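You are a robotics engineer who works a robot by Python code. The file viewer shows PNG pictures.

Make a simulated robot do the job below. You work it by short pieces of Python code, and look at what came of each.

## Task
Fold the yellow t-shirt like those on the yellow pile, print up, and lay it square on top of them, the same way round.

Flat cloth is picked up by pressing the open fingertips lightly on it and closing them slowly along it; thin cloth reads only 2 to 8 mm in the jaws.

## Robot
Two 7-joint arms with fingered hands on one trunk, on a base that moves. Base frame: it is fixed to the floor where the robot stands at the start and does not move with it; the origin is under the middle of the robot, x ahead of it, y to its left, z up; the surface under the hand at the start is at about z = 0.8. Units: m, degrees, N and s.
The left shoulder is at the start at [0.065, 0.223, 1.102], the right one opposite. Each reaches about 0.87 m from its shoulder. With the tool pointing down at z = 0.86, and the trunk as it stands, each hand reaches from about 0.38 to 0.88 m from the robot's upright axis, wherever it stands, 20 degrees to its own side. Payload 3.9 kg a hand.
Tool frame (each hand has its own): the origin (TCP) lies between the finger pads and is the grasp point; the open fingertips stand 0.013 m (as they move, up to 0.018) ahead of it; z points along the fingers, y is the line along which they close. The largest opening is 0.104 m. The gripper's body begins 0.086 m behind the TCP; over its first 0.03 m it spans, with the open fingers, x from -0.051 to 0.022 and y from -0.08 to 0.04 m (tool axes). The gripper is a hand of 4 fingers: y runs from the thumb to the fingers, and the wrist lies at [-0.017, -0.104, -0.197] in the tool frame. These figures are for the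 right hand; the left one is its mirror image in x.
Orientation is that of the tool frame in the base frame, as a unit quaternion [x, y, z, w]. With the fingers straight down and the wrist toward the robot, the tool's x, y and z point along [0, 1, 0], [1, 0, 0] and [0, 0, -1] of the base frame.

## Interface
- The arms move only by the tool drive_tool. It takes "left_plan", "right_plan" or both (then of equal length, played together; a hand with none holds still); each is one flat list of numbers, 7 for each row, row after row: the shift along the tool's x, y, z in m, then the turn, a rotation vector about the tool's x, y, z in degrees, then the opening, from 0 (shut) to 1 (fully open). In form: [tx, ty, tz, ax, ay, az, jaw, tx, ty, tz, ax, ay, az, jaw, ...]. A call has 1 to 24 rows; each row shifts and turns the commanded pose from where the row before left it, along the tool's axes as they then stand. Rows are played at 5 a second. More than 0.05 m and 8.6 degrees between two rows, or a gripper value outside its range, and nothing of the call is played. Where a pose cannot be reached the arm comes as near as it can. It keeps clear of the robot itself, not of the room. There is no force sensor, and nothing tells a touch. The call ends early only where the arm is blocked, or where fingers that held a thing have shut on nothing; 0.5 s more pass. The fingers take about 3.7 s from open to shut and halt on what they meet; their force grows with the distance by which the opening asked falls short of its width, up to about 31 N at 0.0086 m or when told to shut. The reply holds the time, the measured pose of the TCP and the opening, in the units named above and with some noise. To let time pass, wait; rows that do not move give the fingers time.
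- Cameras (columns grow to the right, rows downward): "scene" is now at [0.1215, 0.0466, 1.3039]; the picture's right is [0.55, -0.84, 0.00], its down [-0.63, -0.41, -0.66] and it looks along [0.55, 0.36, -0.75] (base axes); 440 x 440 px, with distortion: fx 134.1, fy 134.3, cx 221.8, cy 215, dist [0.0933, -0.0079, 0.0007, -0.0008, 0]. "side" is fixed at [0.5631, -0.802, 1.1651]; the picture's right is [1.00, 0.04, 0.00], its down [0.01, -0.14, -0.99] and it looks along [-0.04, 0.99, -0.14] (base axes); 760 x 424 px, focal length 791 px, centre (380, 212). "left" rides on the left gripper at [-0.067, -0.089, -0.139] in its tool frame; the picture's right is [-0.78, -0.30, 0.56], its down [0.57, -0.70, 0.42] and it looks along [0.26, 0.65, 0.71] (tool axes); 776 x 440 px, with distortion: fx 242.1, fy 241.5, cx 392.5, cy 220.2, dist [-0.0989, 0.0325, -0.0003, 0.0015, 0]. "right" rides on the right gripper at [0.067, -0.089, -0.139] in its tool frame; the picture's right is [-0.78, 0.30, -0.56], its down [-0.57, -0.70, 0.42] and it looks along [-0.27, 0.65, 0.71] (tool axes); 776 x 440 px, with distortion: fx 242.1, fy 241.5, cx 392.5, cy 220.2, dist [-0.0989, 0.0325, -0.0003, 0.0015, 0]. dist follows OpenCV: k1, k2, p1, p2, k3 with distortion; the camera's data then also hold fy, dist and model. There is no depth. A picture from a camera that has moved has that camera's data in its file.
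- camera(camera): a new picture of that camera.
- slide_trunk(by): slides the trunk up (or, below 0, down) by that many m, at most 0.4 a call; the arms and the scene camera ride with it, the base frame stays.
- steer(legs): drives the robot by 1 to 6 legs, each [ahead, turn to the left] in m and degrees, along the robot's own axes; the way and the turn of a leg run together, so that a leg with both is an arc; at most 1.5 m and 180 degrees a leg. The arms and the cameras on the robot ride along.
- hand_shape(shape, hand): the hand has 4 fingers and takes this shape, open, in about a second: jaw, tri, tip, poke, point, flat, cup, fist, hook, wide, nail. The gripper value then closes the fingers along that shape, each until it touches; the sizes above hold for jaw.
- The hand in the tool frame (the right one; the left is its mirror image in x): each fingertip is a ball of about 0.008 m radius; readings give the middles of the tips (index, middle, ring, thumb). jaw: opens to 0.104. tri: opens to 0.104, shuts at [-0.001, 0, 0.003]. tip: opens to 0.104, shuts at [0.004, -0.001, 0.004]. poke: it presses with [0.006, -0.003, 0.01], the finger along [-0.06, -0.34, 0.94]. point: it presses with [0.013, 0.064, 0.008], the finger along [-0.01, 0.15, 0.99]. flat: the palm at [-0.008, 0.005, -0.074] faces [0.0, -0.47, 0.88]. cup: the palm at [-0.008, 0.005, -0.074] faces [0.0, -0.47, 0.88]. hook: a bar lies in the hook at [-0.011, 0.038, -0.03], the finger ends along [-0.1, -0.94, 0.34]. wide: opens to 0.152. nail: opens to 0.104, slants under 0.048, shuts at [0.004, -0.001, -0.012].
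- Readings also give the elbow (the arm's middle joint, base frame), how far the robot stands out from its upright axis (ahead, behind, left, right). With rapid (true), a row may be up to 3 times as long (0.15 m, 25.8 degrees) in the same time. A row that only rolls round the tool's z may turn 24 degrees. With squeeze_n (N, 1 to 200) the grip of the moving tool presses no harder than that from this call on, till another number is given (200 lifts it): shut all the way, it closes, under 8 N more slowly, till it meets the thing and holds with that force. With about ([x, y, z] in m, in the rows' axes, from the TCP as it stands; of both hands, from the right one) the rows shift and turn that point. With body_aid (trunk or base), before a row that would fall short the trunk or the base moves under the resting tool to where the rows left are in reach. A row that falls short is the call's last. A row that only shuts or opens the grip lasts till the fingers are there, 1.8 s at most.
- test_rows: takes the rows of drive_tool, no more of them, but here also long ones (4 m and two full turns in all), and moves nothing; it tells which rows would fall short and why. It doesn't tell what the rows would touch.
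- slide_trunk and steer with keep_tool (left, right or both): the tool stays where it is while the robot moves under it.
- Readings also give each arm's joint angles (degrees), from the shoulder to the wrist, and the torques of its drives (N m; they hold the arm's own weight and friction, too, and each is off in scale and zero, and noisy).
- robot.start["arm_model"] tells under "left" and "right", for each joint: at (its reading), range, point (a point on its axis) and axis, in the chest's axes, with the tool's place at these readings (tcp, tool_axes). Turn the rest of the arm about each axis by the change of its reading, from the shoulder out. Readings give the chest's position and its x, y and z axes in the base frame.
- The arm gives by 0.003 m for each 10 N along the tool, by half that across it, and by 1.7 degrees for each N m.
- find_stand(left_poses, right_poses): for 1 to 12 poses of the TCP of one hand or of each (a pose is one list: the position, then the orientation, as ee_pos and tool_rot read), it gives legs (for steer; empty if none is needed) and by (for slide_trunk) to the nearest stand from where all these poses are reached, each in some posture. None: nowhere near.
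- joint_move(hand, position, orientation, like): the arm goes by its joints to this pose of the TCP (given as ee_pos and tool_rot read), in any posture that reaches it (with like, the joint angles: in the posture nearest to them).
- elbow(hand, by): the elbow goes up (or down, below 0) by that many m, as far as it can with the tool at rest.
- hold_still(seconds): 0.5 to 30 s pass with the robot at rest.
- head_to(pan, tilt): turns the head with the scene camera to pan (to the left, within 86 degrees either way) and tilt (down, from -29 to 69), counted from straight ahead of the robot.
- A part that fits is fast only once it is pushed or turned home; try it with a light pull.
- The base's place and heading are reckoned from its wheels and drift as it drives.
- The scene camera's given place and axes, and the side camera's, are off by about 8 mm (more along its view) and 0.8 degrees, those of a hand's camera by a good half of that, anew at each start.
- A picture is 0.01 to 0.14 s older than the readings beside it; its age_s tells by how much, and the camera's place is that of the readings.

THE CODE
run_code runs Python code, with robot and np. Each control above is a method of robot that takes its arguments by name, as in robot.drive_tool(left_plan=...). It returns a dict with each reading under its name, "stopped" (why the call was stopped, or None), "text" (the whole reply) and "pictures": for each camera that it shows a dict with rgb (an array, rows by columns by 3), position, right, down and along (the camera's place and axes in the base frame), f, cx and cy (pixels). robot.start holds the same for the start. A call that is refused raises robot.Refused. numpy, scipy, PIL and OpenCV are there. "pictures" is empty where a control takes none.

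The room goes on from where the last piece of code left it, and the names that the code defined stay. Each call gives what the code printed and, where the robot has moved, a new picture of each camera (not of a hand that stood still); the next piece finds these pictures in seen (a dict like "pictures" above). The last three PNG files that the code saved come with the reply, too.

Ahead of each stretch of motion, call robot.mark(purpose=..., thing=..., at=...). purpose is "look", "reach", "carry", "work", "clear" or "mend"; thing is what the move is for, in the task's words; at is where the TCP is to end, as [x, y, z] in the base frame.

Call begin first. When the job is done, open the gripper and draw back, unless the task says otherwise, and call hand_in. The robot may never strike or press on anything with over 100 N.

Request:
begin()

```text
The code runs in /workdir/runs/start0.
t: 0.0
left_ee_pos: [0.3988, 0.4745, 1.0987]
left_tool_rot: [0.707, 0.708, -0.001, -0.001]
left_gripper_width: 0.1037
left_shape: jaw
left_fingertips: [[-0.0114, 0.059, 0.0033], [0.0113, 0.0597, 0.0041], [0.0347, 0.0607, 0.0001], [0.0003, -0.0601, 0.0007]]
left_joint angles: [-14.3, 73.7, 56.8, 124.1, 87.0, -98.9, 17.9]
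left_joint torques: [4.33, 10.74, 7.51, 0.02, -0.9, 0.61, -0.04]
left_elbow: [0.046, 0.507, 1.0461]
right_ee_pos: [0.603, 0.0479, 1.0914]
right_tool_rot: [0.703, 0.711, 0.001, 0.0]
right_gripper_width: 0.1037
right_shape: jaw
right_fingertips: [[0.0114, 0.0592, 0.0028], [-0.0109, 0.0595, 0.0041], [-0.035, 0.0589, 0.0004], [-0.0001, -0.0603, 0.0016]]
right_joint angles: [102.7, 39.7, -66.1, 76.0, -106.8, 86.0, -122.6]
right_joint torques: [17.6, 6.2, 9.57, 1.1, 0.29, -0.1, -0.13]
right_elbow: [0.358, -0.2762, 1.2201]
trunk travel left (down, up): [-0.555, 0.385]
robot x, y, heading: [-0.0028, 0.002, 0.2]
stands out: [0.68, 0.24, 0.57, 0.35]
chest position: [0.0001, 0.0001, 1.1016]
chest axes: [[1.0, 0.0, -0.0002], [0.0, 1.0, -0.0002], [0.0002, 0.0002, 1.0]]
head pan, tilt: [33.1, 48.7]
at 0 s; pictures: scene, right, left, side
```

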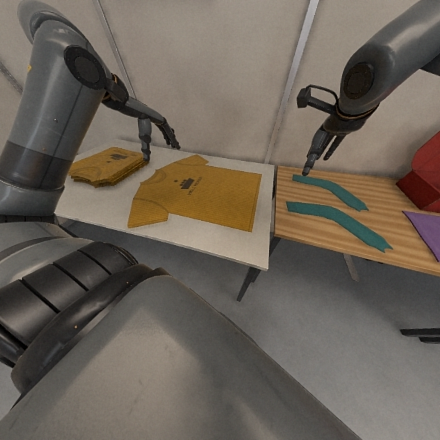

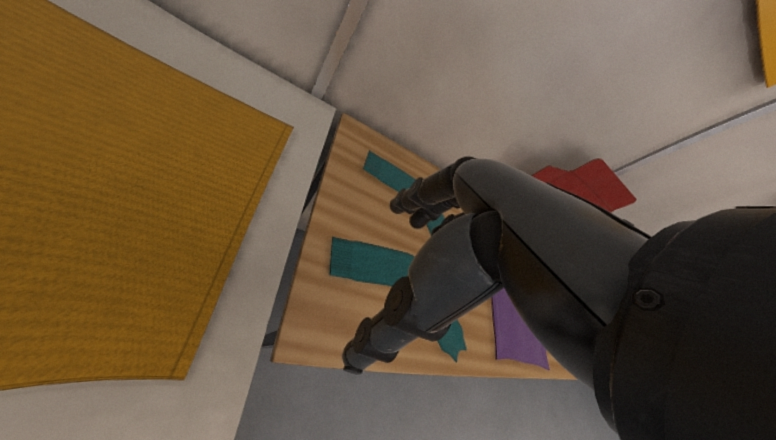

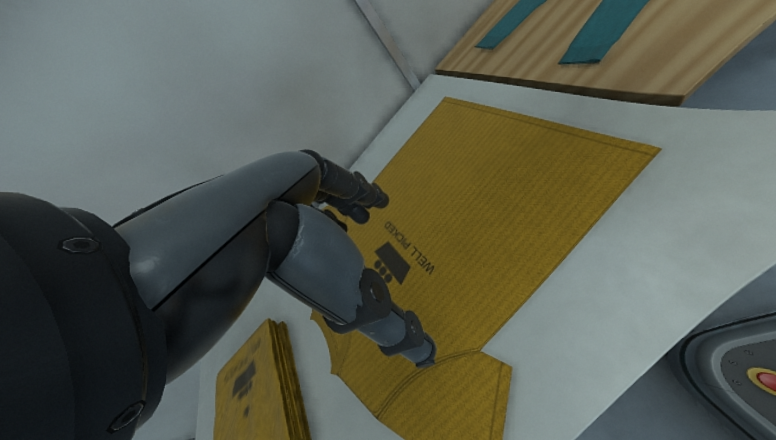

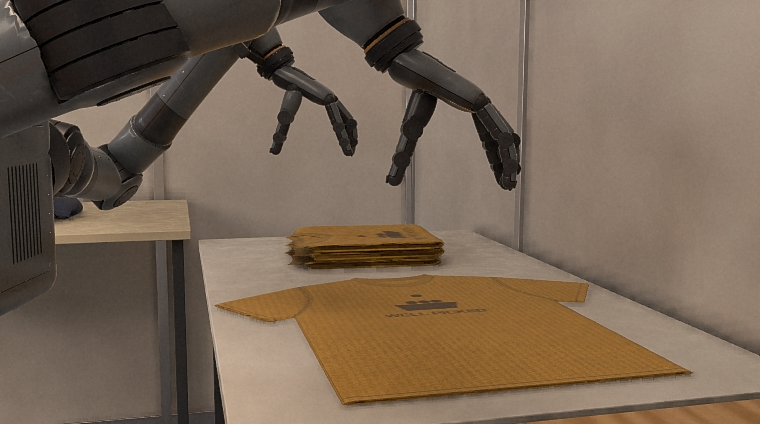

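```python
import numpy as np, cv2, os
from PIL import Image
print(robot.start.keys())
P=robot.start['pictures']
for k,v in P.items():
    print(k,{a:(b if a!='rgb' else b.shape) for a,b in v.items()})
print(robot.start['arm_model'])
def save(name,img,s=1,crop=None):
    im=np.array(img)
    if crop: im=im[crop[1]:crop[3],crop[0]:crop[2]]
    im=cv2.resize(im,None,fx=s,fy=s,interpolation=cv2.INTER_CUBIC)
    Image.fromarray(im).save(name)
save('a.png',P['scene']['rgb'],5,(50,120,300,290))
save('b.png',P['side']['rgb'],4,(190,200,520,330))
save('c.png',P['left']['rgb'],4,(190,250,450,440))
print(os.getcwd(), os.listdir('.'))
```

```text
dict_keys(['stopped', 'text', 't', 'left_ee_pos', 'left_tool_rot', 'left_gripper_width', 'left_shape', 'left_fingertips', 'left_joint angles', 'left_joint torques', 'left_elbow', 'right_ee_pos', 'right_tool_rot', 'right_gripper_width', 'right_shape', 'right_fingertips', 'right_joint angles', 'right_joint torques', 'right_elbow', 'trunk travel left (down, up)', 'robot x, y, heading', 'stands out', 'chest position', 'chest axes', 'head pan, tilt', 'pictures', 'arm_model'])
scene {'position': array([0.1215, 0.0466, 1.3039]), 'right': array([ 0.5462, -0.8377,  0.    ]), 'down': array([-0.6296, -0.4105, -0.6596]), 'along': array([ 0.5525,  0.3602, -0.7516]), 'f': 134.1, 'cx': 221.8, 'cy': 215.0, 'fy': 134.3, 'dist': array([ 0.0933, -0.0079,  0.0007, -0.0008,  0.    ]), 'model': 'radial', 'age_s': 0.129, 'rgb': (440, 440, 3)}
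right {'position': array([0.512 , 0.1131, 1.2313]), 'right': array([ 0.3029, -0.7732,  0.5571]), 'down': array([-0.6956, -0.579 , -0.4253]), 'along': array([ 0.6514, -0.2588, -0.7132]), 'f': 242.1, 'cx': 392.5, 'cy': 220.2, 'fy': 241.5, 'dist': array([-0.0989,  0.0325, -0.0003,  0.0015,  0.    ]), 'model': 'radial', 'age_s': 0.129, 'rgb': (440, 776, 3)}
left {'position': array([0.3103, 0.4075, 1.2385]), 'right': array([-0.297 , -0.7767, -0.5554]), 'down': array([-0.7031,  0.5714, -0.4231]), 'along': array([ 0.646 ,  0.2649, -0.7159]), 'f': 242.1, 'cx': 392.5, 'cy': 220.2, 'fy': 241.5, 'dist': array([-0.0989,  0.0325, -0.0003,  0.0015,  0.    ]), 'model': 'radial', 'age_s': 0.118, 'rgb': (440, 776, 3)}
side {'position': array([ 0.5631, -0.802 ,  1.1651]), 'right': array([0.9992, 0.0392, 0.    ]), 'down': array([ 0.0054, -0.1381, -0.9904]), 'along': array([-0.0388,  0.9896, -0.1382]), 'f': 791.2, 'cx': 380.0, 'cy': 212.0, 'age_s': 0.122, 'rgb': (424, 760, 3)}
{'left': {'at': [-14.34, 73.74, 56.78, 124.09, 86.99, -98.94, 17.94], 'range': [[-66.0, 170.0], [-23.0, 147.0], [-147.0, 147.0], [2.0, 144.0], [-164.0, 164.0], [-115.0, 115.0], [-172.0, 172.0]], 'point': [[0.0698, 0.1534, 0.0001], [0.0647, 0.2227, 0.0007], [0.0529, 0.3055, -0.0221], [0.0462, 0.5072, -0.056], [0.1265, 0.5024, 0.0235], [0.2943, 0.4908, 0.1944], [0.3273, 0.4909, 0.1504]], 'axis': [[0.0, -0.9553, -0.2957], [0.9689, 0.0732, -0.2365], [0.1365, -0.955, 0.2635], [0.6974, -0.0963, -0.7102], [-0.6592, 0.3028, -0.6883], [-0.2444, -0.9519, -0.1848], [-0.6001, -0.0012, 0.7999]], 'slides': [False, False, False, False, False, False, False], 'tcp': [0.3984, 0.4742, -0.0024], 'tool_axes': [[-0.0021, 1.0, 0.0], [1.0, 0.0021, -0.0022], [-0.0022, 0.0, -1.0]]}, 'right': {'at': [102.66, 39.65, -66.14, 76.03, -106.8, 85.96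, -122.58], 'range': [[-66.0, 170.0], [-23.0, 147.0], [-147.0, 147.0], [2.0, 144.0], [-164.0, 164.0], [-115.0, 115.0], [-172.0, 172.0]], 'point': [[0.0698, -0.1537, 0.0001], [0.0899, -0.2158, 0.024], [0.1681, -0.2423, 0.0506], [0.3581, -0.2759, 0.1186], [0.4328, -0.1994, 0.1553], [0.4982, 0.0292, 0.1864], [0.5314, 0.0296, 0.1425]], 'axis': [[0.0, -0.9554, 0.2954], [0.2194, -0.2882, -0.9321], [0.9016, -0.3052, 0.3065], [-0.3514, -0.1037, 0.9305], [0.4625, 0.8449, 0.2688], [-0.6777, 0.5323, -0.5073], [0.6029, 0.0072, -0.7978]], 'slides': [False, False, False, False, False, False, False], 'tcp': [0.6028, 0.0473, -0.01], 'tool_axes': [[-0.0102, 1.0, 0.0013], [1.0, 0.0102, 0.0014], [0.0013, 0.0014, -1.0]]}}
/workdir/runs/start0 ['now.json', '.link', '.new', 'a.png', '.mark', 'c.png', '.shown', 'printed.txt', 'pics', 'b.png']
at 0 s; pictures: a.png, b.png, c.png
```

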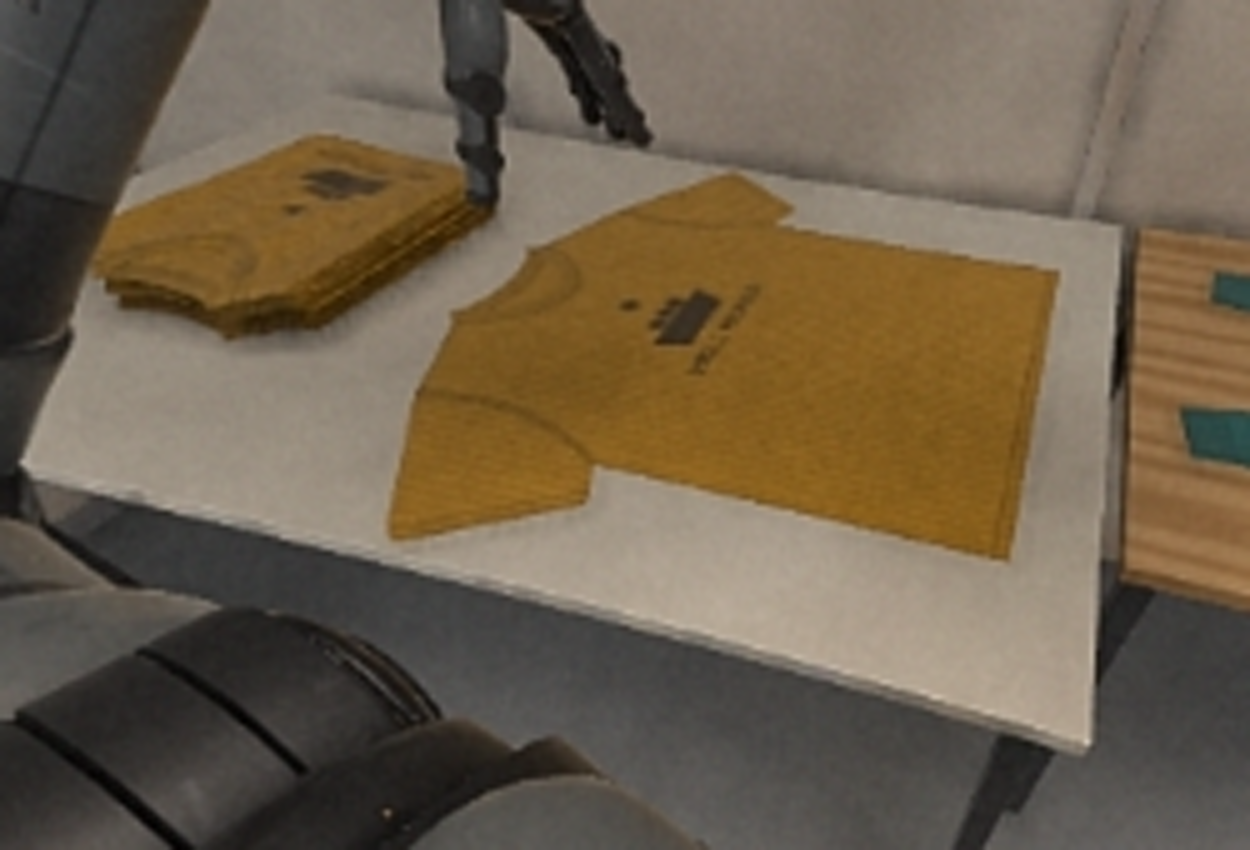

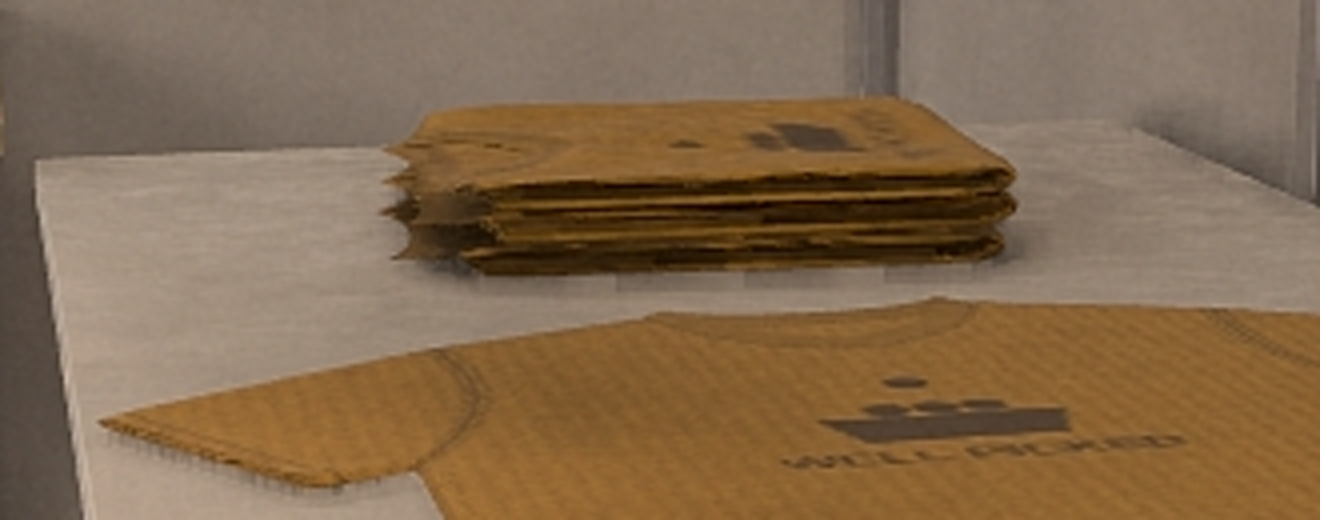

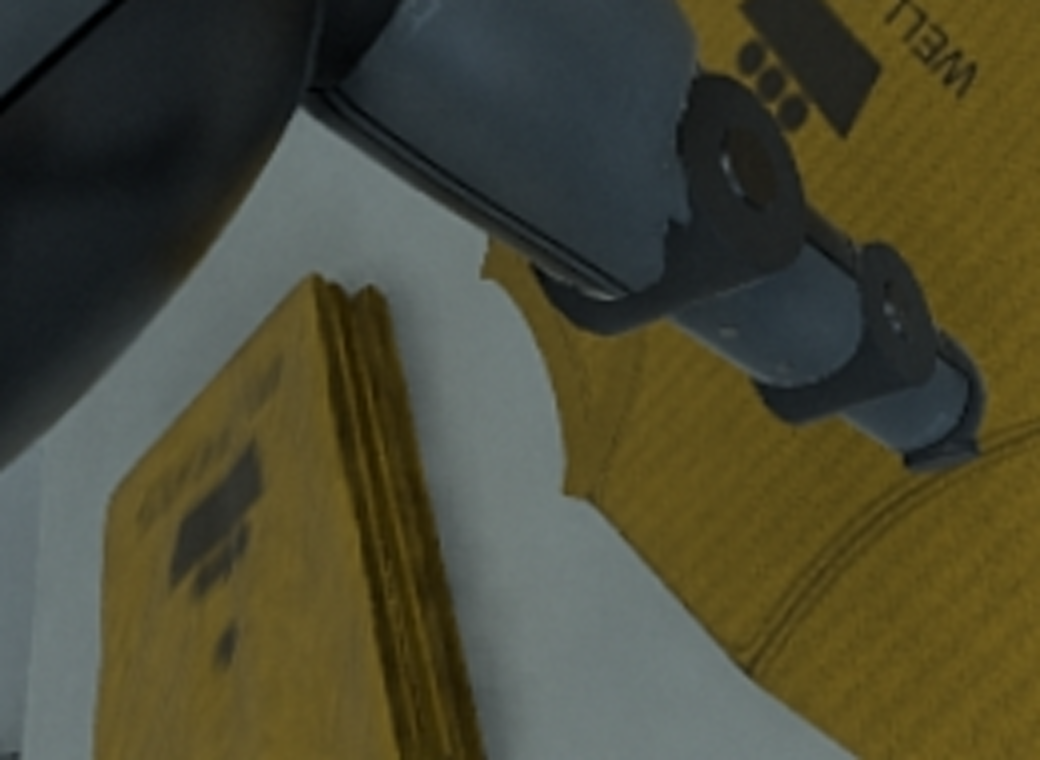

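```python
def K(c):
    return np.array([[c['f'],0,c['cx']],[0,c.get('fy',c['f']),c['cy']],[0,0,1.]]), np.array(c.get('dist',np.zeros(5)),float)
def Rm(c): return np.array([c['right'],c['down'],c['along']],float)
def ray(c,uv):
    k,d=K(c)
    p=cv2.undistortPointsIter(np.array([[uv]],float),k,d,None,None,(cv2.TERM_CRITERIA_COUNT|cv2.TERM_CRITERIA_EPS,100,1e-9))[0,0]
    v=Rm(c).T@np.array([p[0],p[1],1.]); return v/np.linalg.norm(v)
def onz(c,uv,z):
    v=ray(c,uv); o=np.array(c['position']); return o+v*(z-o[2])/v[2]
def proj(c,X):
    X=np.atleast_2d(X).astype(float)
    k,d=K(c); q=(X-np.array(c['position']))@Rm(c).T
    x=q[:,0]/q[:,2]; y=q[:,1]/q[:,2]; r2=x*x+y*y
    f=1+d[0]*r2+d[1]*r2**2+d[4]*r2**3
    xd=x*f+2*d[2]*x*y+d[3]*(r2+2*x*x); yd=y*f+d[2]*(r2+2*y*y)+2*d[3]*x*y
    uv=np.stack([k[0,0]*xd+k[0,2],k[1,1]*yd+k[1,2]],1)
    uv[(q[:,2]<=0.01)|(r2>6)]=-1000
    return uv
def tri(obs):
    A=np.zeros((3,3));b=np.zeros(3)
    for c,uv in obs:
        v=ray(c,uv);M=np.eye(3)-np.outer(v,v);A+=M;b+=M@np.array(c['position'])
    X=np.linalg.solve(A,b)
    return X,[np.round(proj(c,X)[0]-uv,1) for c,uv in obs]
def top(c,z,xr=(0.25,1.1),yr=(0.0,1.3),res=0.001,grid=0.1):
    # picture: up = +x, left = +y
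    xs=np.arange(xr[1],xr[0],-res); ys=np.arange(yr[1],yr[0],-res)
    Y,X=np.meshgrid(ys,xs)
    uv=proj(c,np.stack([X.ravel(),Y.ravel(),np.full(X.size,z)],1)).astype(np.float32)
    im=cv2.remap(np.array(c['rgb']),uv[:,0].reshape(X.shape),uv[:,1].reshape(X.shape),cv2.INTER_CUBIC)
    im=np.ascontiguousarray(im)
    if grid:
        ov=im.copy()
        for x in np.arange(np.ceil(xr[0]/grid)*grid,xr[1],grid):
            r=int(round((xr[1]-x)/res)); cv2.line(ov,(0,r),(im.shape[1],r),(0,255,255),1); cv2.putText(im,'%.2f'%x,(2,r-2),0,0.45,(255,255,255),1);cv2.putText(ov,'%.2f'%x,(2,r-2),0,0.45,(255,255,255),1)
        for y in np.arange(np.ceil(yr[0]/grid)*grid,yr[1],grid):
            q=int(round((yr[1]-y)/res)); cv2.line(ov,(q,0),(q,im.shape[0]),(0,255,255),1); cv2.putText(im,'%.2f'%y,(q+2,12),0,0.45,(255,255,255),1);cv2.putText(ov,'%.2f'%y,(q+2,12),0,0.45,(255,255,255),1)
        im=cv2.addWeighted(im,0.7,ov,0.3,0)
    return im
S,R_,L,D=P['scene'],P['right'],P['left'],P['side']
np.set_printoptions(precision=4,suppress=True)
print('hem near',tri([(S,(251.6,231.5)),(R_,(185,379)),(L,(661,149)),(D,(343,404))]))
print('hem far',tri([(S,(261.5,174)),(R_,(293,126)),(L,(444,97)),(D,(692,373))]))
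print('armpit near',tri([(S,(168.6,212.6)),(L,(482,350)),(D,(294,317.5))]))
print('sleeve near low',tri([(S,(167.3,220.3)),(L,(511,367)),(D,(274,321))]))
print('collar near',tri([(S,(140.4,182.2)),(L,(331,373)),(D,(352.5,278))]))
print('collar far',tri([(S,(155.6,169.6)),(L,(310.5,319)),(D,(424.5,274))]))
for n,c in P.items():
    if n!='right': Image.fromarray(top(c,0.8)).save('t_%s.png'%n)
```

```text
hem near (array([0.4816, 0.1212, 0.8045]), [array([ 0.3, -0.3]), array([ 7.6, -2.6]), array([0.4, 5.9]), array([-0. , -4.4])])
hem far (array([0.9563, 0.2707, 0.8009]), [array([-0. , -1.4]), array([3.6, 2.5]), array([2.1, 5.5]), array([ 1.8, -6.1])])
armpit near (array([0.3621, 0.5183, 0.7973]), [array([0.7, 0.2]), array([-1. ,  1.2]), array([-0.4, -0.7])])
sleeve near low (array([0.3273, 0.4901, 0.7961]), [array([ 0.6, -0.4]), array([-2.1, -0.9]), array([-3.3,  0.8])])
collar near (array([0.4437, 0.8505, 0.7952]), [array([0. , 0.5]), array([0.6, 1. ]), array([ 2. , -1.7])])
collar far (array([0.5961, 0.9004, 0.7928]), [array([0.1, 0.1]), array([0.4, 0.8]), array([ 1., -1.])])
at 0 s; pictures: t_scene.png, t_left.png, t_side.png
```

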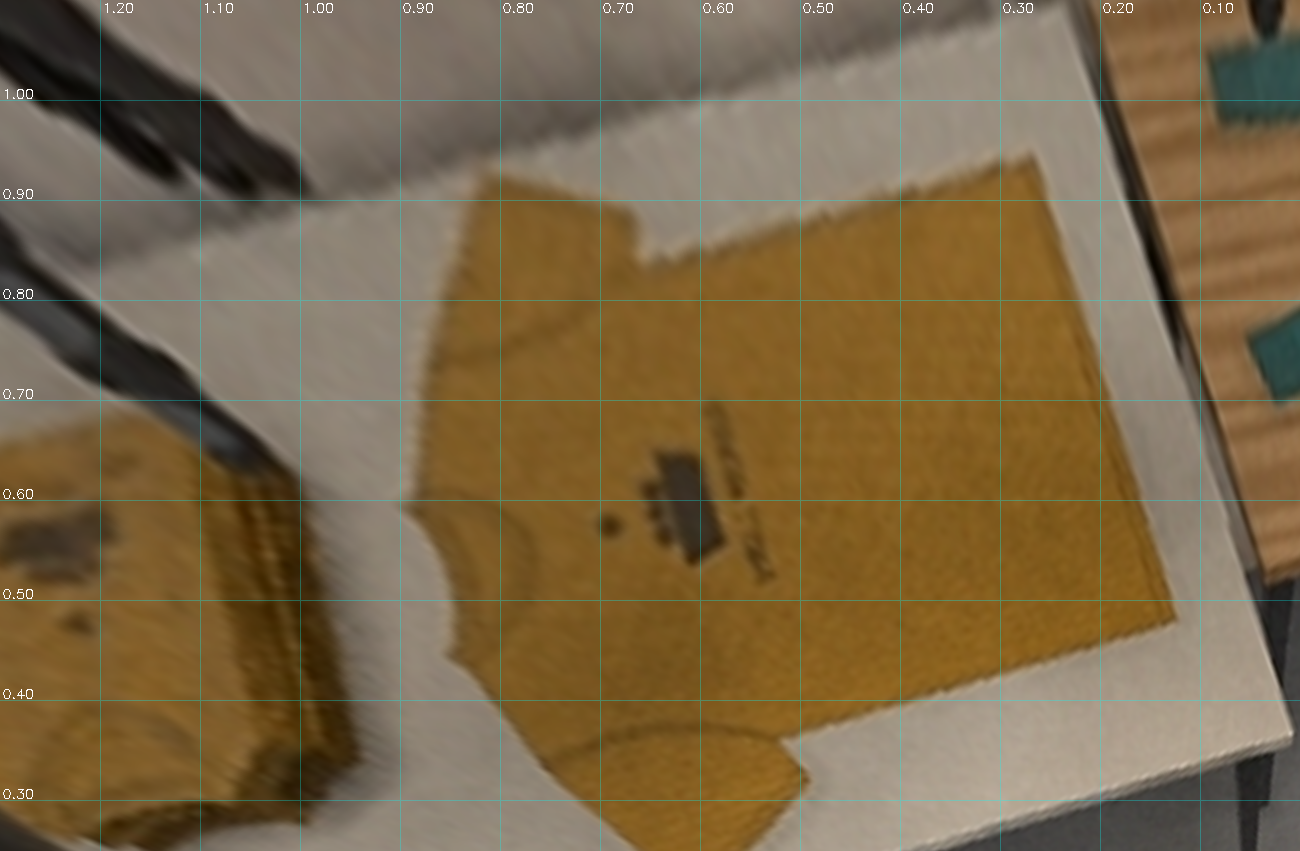

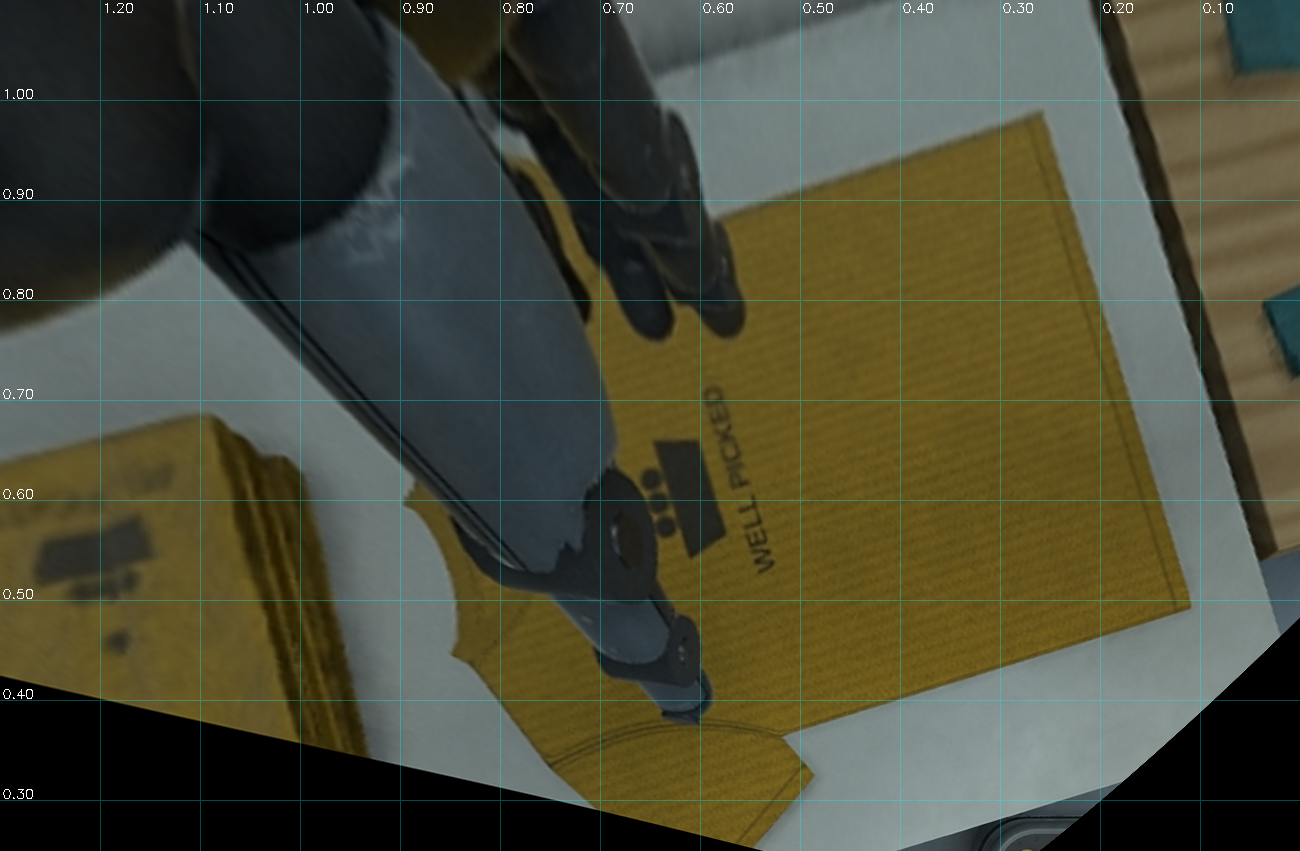

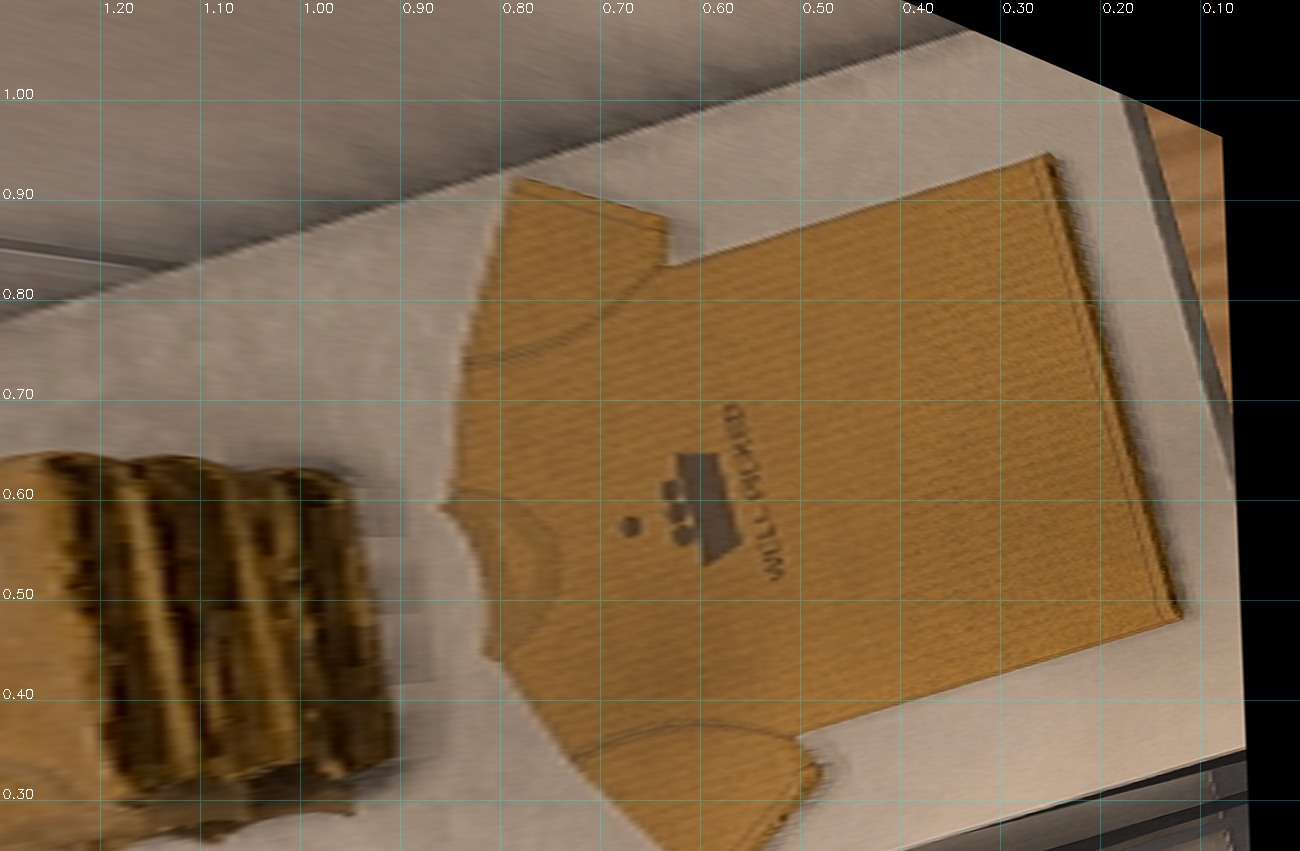

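```python
save('a.png',P['left']['rgb'],4,(560,240,776,440))
save('b.png',P['scene']['rgb'],10,(60,135,160,200))
save('c.png',P['side']['rgb'],7,(275,215,455,280))
for z in (0.25,0.3,0.35,0.4):
    print(z,[onz(L,p,z)[:2] for p in [(680,345),(776,302),(742,440),(765,381)]])
for p in [(268.5,269),(274,165),(54,214),(118,139)]: print('scene table',onz(S,p,0.795))
for p in [(199,239.5),(472,231),(224,415),(760,354)]: print('side table',onz(D,p,0.795))
print(open('now.json').read()[:1500]); print(os.listdir('pics'))
```

```text
0.25 [array([0.2382, 0.1661]), array([ 0.2662, -0.0373]), array([0.0882, 0.2334]), array([0.1566, 0.1128])]
0.3 [array([0.2419, 0.1783]), array([ 0.2685, -0.0148]), array([0.0994, 0.2422]), array([0.1644, 0.1277])]
0.35 [array([0.2455, 0.1905]), array([0.2707, 0.0077]), array([0.1107, 0.251 ]), array([0.1722, 0.1426])]
0.4 [array([0.2492, 0.2028]), array([0.2729, 0.0302]), array([0.1219, 0.2598]), array([0.18  , 0.1575])]
scene table [0.369  0.0034 0.795 ]
scene table [1.1053 0.2365 0.795 ]
scene table [0.0811 0.9386 0.795 ]
scene table [0.7424 1.5423 0.795 ]
side table [-0.0098  1.2902  0.795 ]
side table [0.7402 1.4619 0.795 ]
side table [0.3419 0.0909 0.795 ]
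side table [1.0809 0.3502 0.795 ]
{"scene": "pics/001_scene", "right": "pics/001_right", "left": "pics/001_left", "side": "pics/001_side"}
['001_scene.png', '001_right.png', '000_scene.png', '000_left.json', '001_right.json', '000_left.png', '000_scene.json', '001_side.png', '001_side.json', '000_right.png', '001_left.png', '001_left.json', '000_side.json', '001_scene.json', '000_right.json', '000_side.png']
at 0 s; pictures: a.png, b.png, c.png
```

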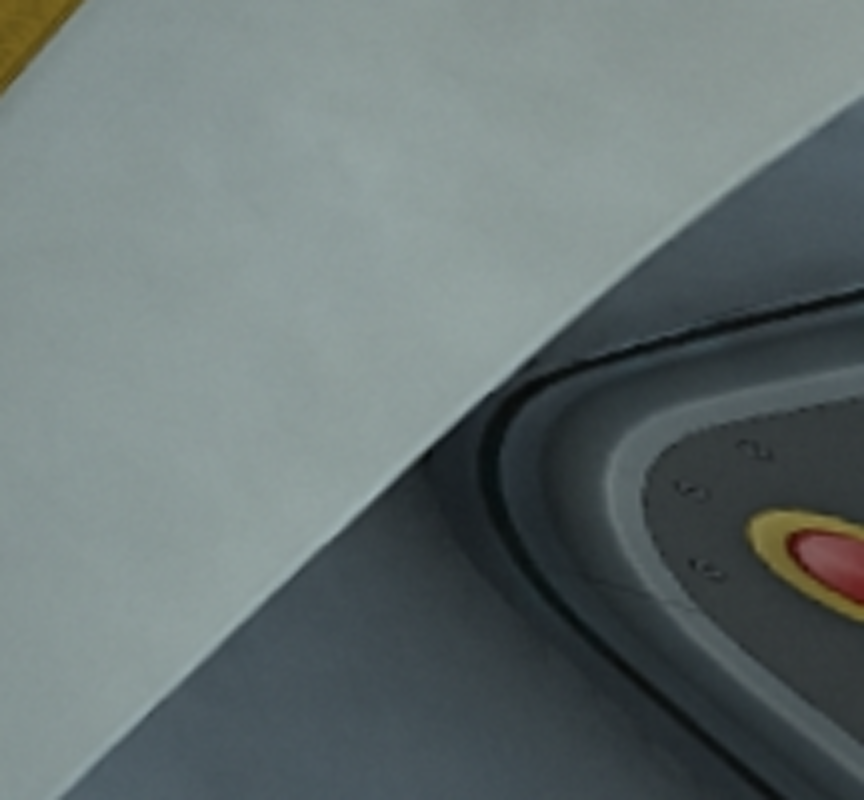

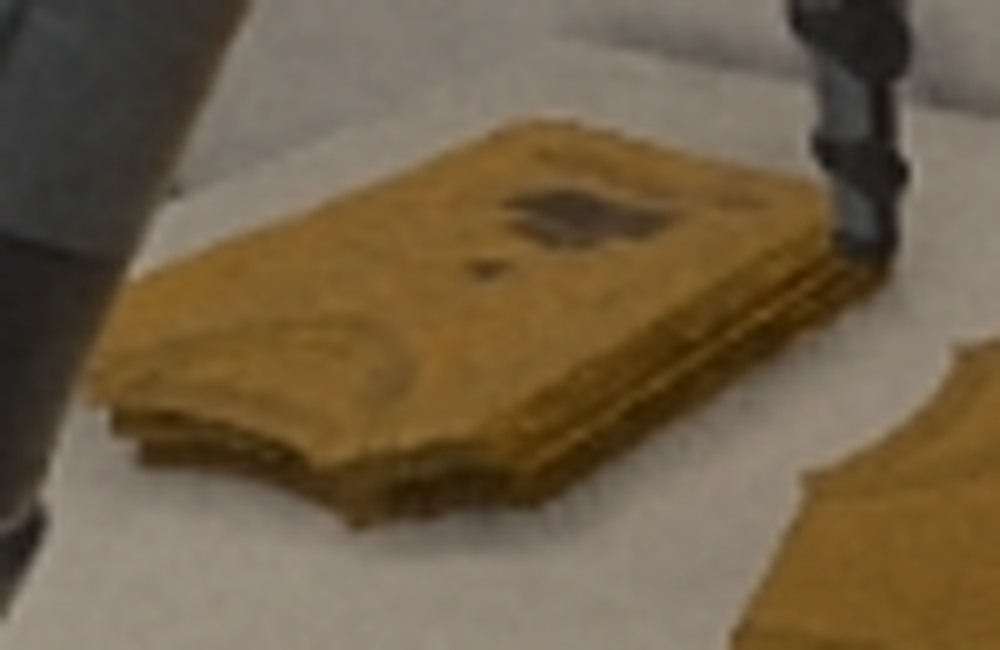

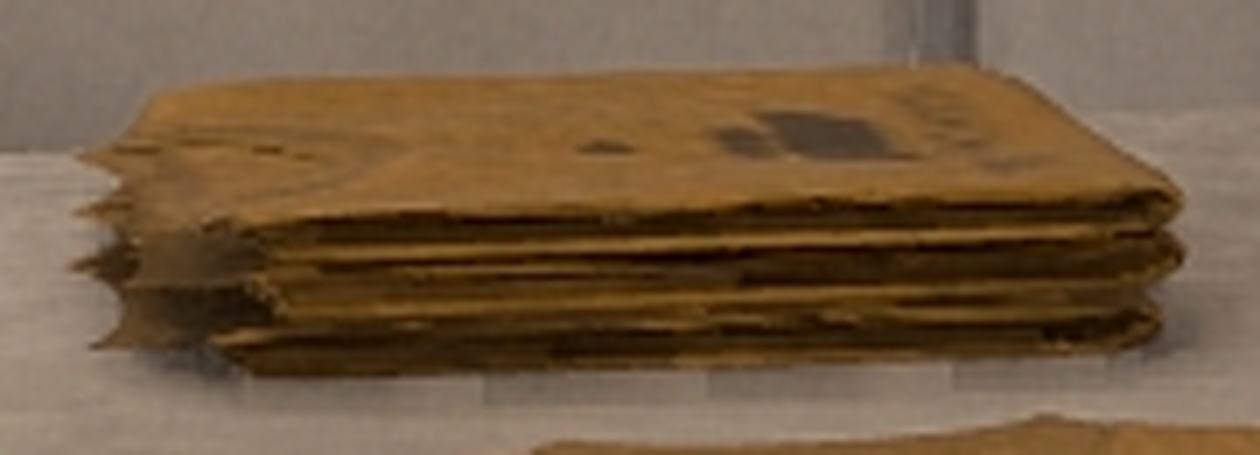

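```python
TH=np.radians(16.5)
U=np.array([np.cos(TH),np.sin(TH),0]);V=np.array([-np.sin(TH),np.cos(TH),0]);Z=np.array([0,0,1.])
TB=np.stack([U,V,Z],1)
def uvz(X): return np.array(X)@TB
def xyz(q): return TB@np.array(q,float)
for n,o in [('dot',[(S,(108.7,161.8)),(D,(360.7,236)),(L,(246.5,412))]),
 ('far right',[(D,(441,242)),(L,(268.8,318.8))]),('far left',[(D,(414.3,224.7)),(L,(217.5,374)),(S,(114,147))]),
 ('near right',[(S,(107,179)),(D,(309.3,245.7))]),('collar right',[(S,(91.5,181.8)),(D,(286,245))]),('collar left',[(S,(69,174.5)),(D,(286,237))])]:
    X,e=tri(o); print(n,X,uvz(X),e)
def topt(c,z,ur=(0.3,1.15),vr=(-0.15,1.25),res=0.001,grid=0.1):
    us=np.arange(ur[1],ur[0],-res); vs=np.arange(vr[1],vr[0],-res)
    Vv,Uu=np.meshgrid(vs,us)
    X=np.stack([Uu.ravel(),Vv.ravel(),np.full(Uu.size,z)],1)@TB.T
    uv=proj(c,X).astype(np.float32)
    im=np.ascontiguousarray(cv2.remap(np.array(c['rgb']),uv[:,0].reshape(Uu.shape),uv[:,1].reshape(Uu.shape),cv2.INTER_CUBIC))
    g=170/max(np.percentile(im,95),1); im=np.clip(im*g,0,255).astype(np.uint8)
    if grid:
        ov=im.copy()
        for x in np.arange(np.ceil(ur[0]/grid)*grid,ur[1],grid):
            r=int(round((ur[1]-x)/res)); cv2.line(ov,(0,r),(im.shape[1],r),(0,255,255),1)
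            for I in (im,ov): cv2.putText(I,'%.2f'%x,(2,r-2),0,0.45,(255,255,255),1)
        for y in np.arange(np.ceil(vr[0]/grid)*grid,vr[1],grid):
            q=int(round((vr[1]-y)/res)); cv2.line(ov,(q,0),(q,im.shape[0]),(0,255,255),1)
            for I in (im,ov): cv2.putText(I,'%.2f'%y,(q+2,12),0,0.45,(255,255,255),1)
        im=cv2.addWeighted(im,0.7,ov,0.3,0)
    return im
def sv(n,im): Image.fromarray(im).save(n)
sv('a.png',topt(S,0.797))
sv('b.png',np.hstack([topt(c,0.847,(0.45,1.0),(0.7,1.15)) for c in (S,L,D)]))
sv('c.png',topt(L,0.797))
```

```text
dot [0.4422 1.1105 0.8409] [0.7394 0.9392 0.8409] [array([0.2, 0.7]), array([ 0.6, -1.1]), array([-0.5,  0.1])]
far right [0.636  1.0067 0.8459] [0.8958 0.7846 0.8459] [array([ 1.1, -1.2]), array([1. , 0.9])]
far left [0.5762 1.268  0.8473] [0.9126 1.0522 0.8473] [array([ 1.3, -1.7]), array([0.2, 1.2]), array([0.4, 0.6])]
near right [0.3356 0.9413 0.8441] [0.5891 0.8072 0.8441] [array([-0., -0.]), array([-0.1,  0.1])]
collar right [0.2781 0.9803 0.8398] [0.5451 0.861  0.8398] [array([-0.1,  0.4]), array([ 0.6, -0.6])]
collar left [0.2513 1.1568 0.8293] [0.5695 1.0378 0.8293] [array([-0.1,  0.7]), array([ 1. , -1.1])]
at 0 s; pictures: a.png, b.png, c.png
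```

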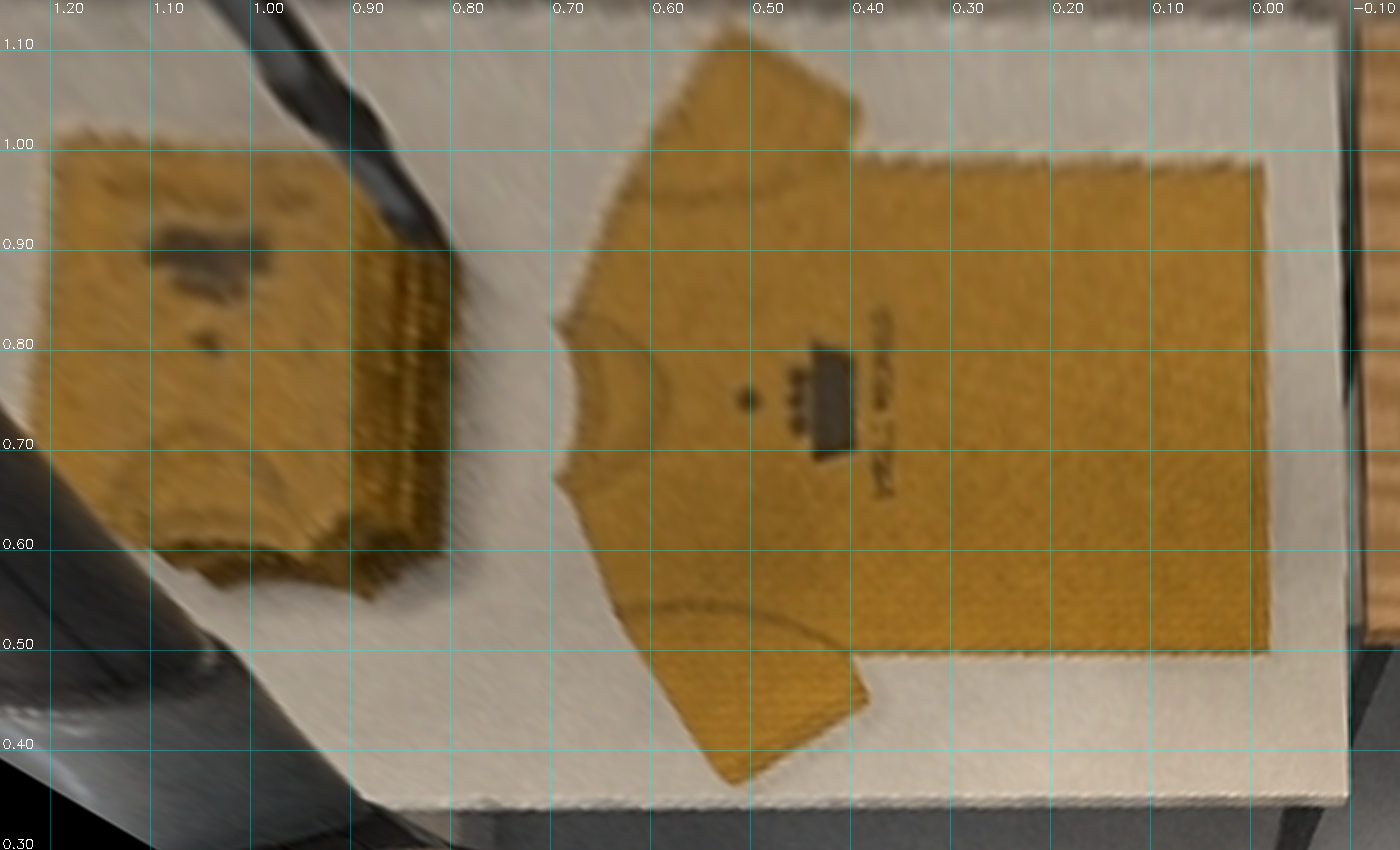

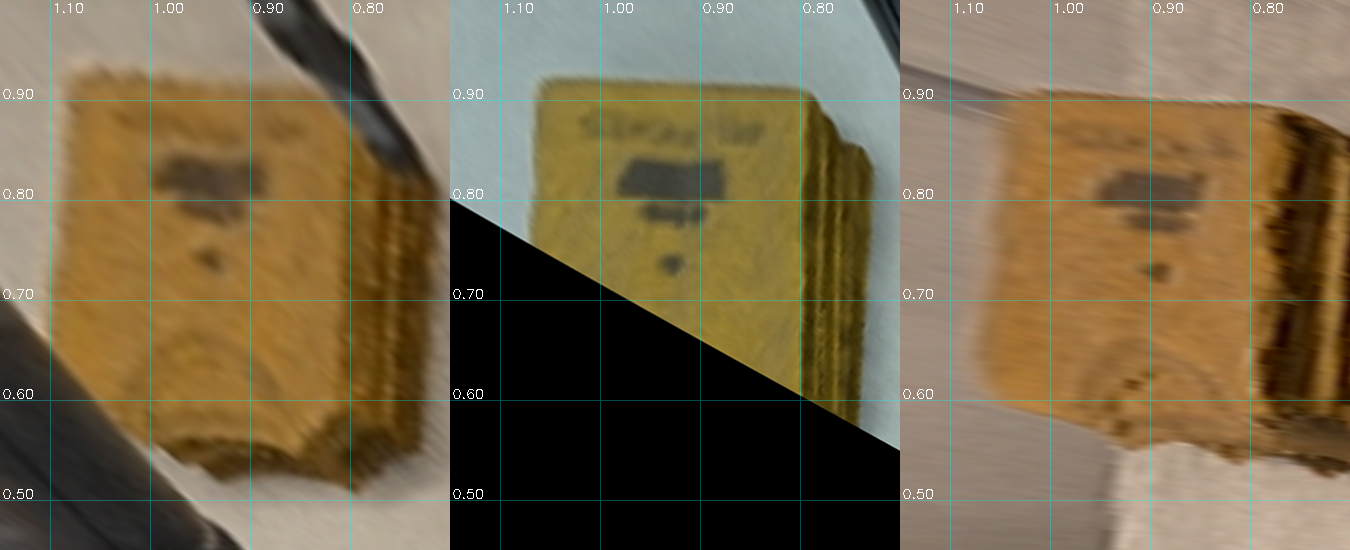

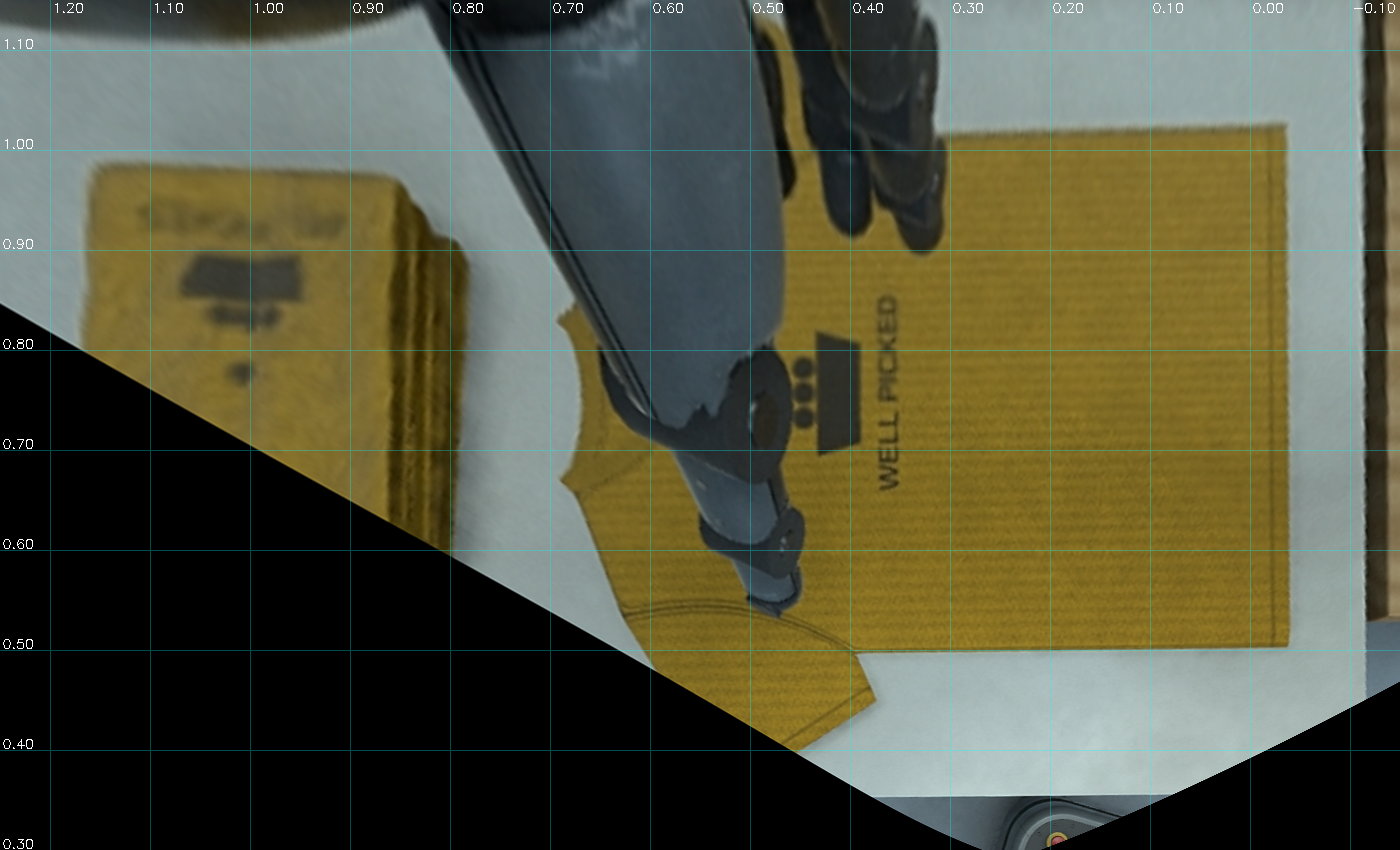

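```python
robot.mark(purpose="look",thing="floor to the left and the yellow pile",at=[0.399,0.474,1.099])
r=robot.head_to(pan=82,tilt=42)
print(r['text'])
c=robot.camera(camera='scene')['pictures']['scene']; S2=c
save('a.png',c['rgb'],2.5)
```

```text
t: 1.6
left_ee_pos: [0.3987, 0.4745, 1.0987]
left_tool_rot: [0.707, 0.708, -0.001, -0.001]
left_gripper_width: 0.1037
left_shape: jaw
left_fingertips: [[-0.0114, 0.059, 0.0033], [0.0113, 0.0597, 0.0041], [0.0347, 0.0607, 0.0001], [0.0003, -0.0601, 0.0007]]
left_joint angles: [-14.3, 73.7, 56.8, 124.1, 87.0, -98.9, 17.9]
left_joint torques: [3.83, 10.55, 7.53, -0.38, -0.95, 0.62, -0.03]
left_elbow: [0.046, 0.507, 1.0461]
right_ee_pos: [0.603, 0.0479, 1.0915]
right_tool_rot: [0.703, 0.711, 0.001, 0.0]
right_gripper_width: 0.1037
right_shape: jaw
right_fingertips: [[0.0114, 0.0592, 0.0028], [-0.0109, 0.0595, 0.0041], [-0.035, 0.0589, 0.0004], [-0.0001, -0.0603, 0.0016]]
right_joint angles: [102.7, 39.7, -66.1, 76.0, -106.8, 86.0, -122.6]
right_joint torques: [17.65, 5.8, 9.19, 1.16, 0.29, -0.08, -0.16]
right_elbow: [0.358, -0.2762, 1.2201]
trunk travel left (down, up): [-0.555, 0.385]
robot x, y, heading: [-0.0028, 0.002, 0.2]
stands out: [0.68, 0.24, 0.57, 0.35]
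chest position: [0.0001, 0.0001, 1.1016]
chest axes: [[1.0, 0.0, -0.0001], [0.0, 1.0, -0.0002], [0.0001, 0.0002, 1.0]]
head pan, tilt: [82.1, 42.1]
at 2 s; pictures: scene, side, a.png
```

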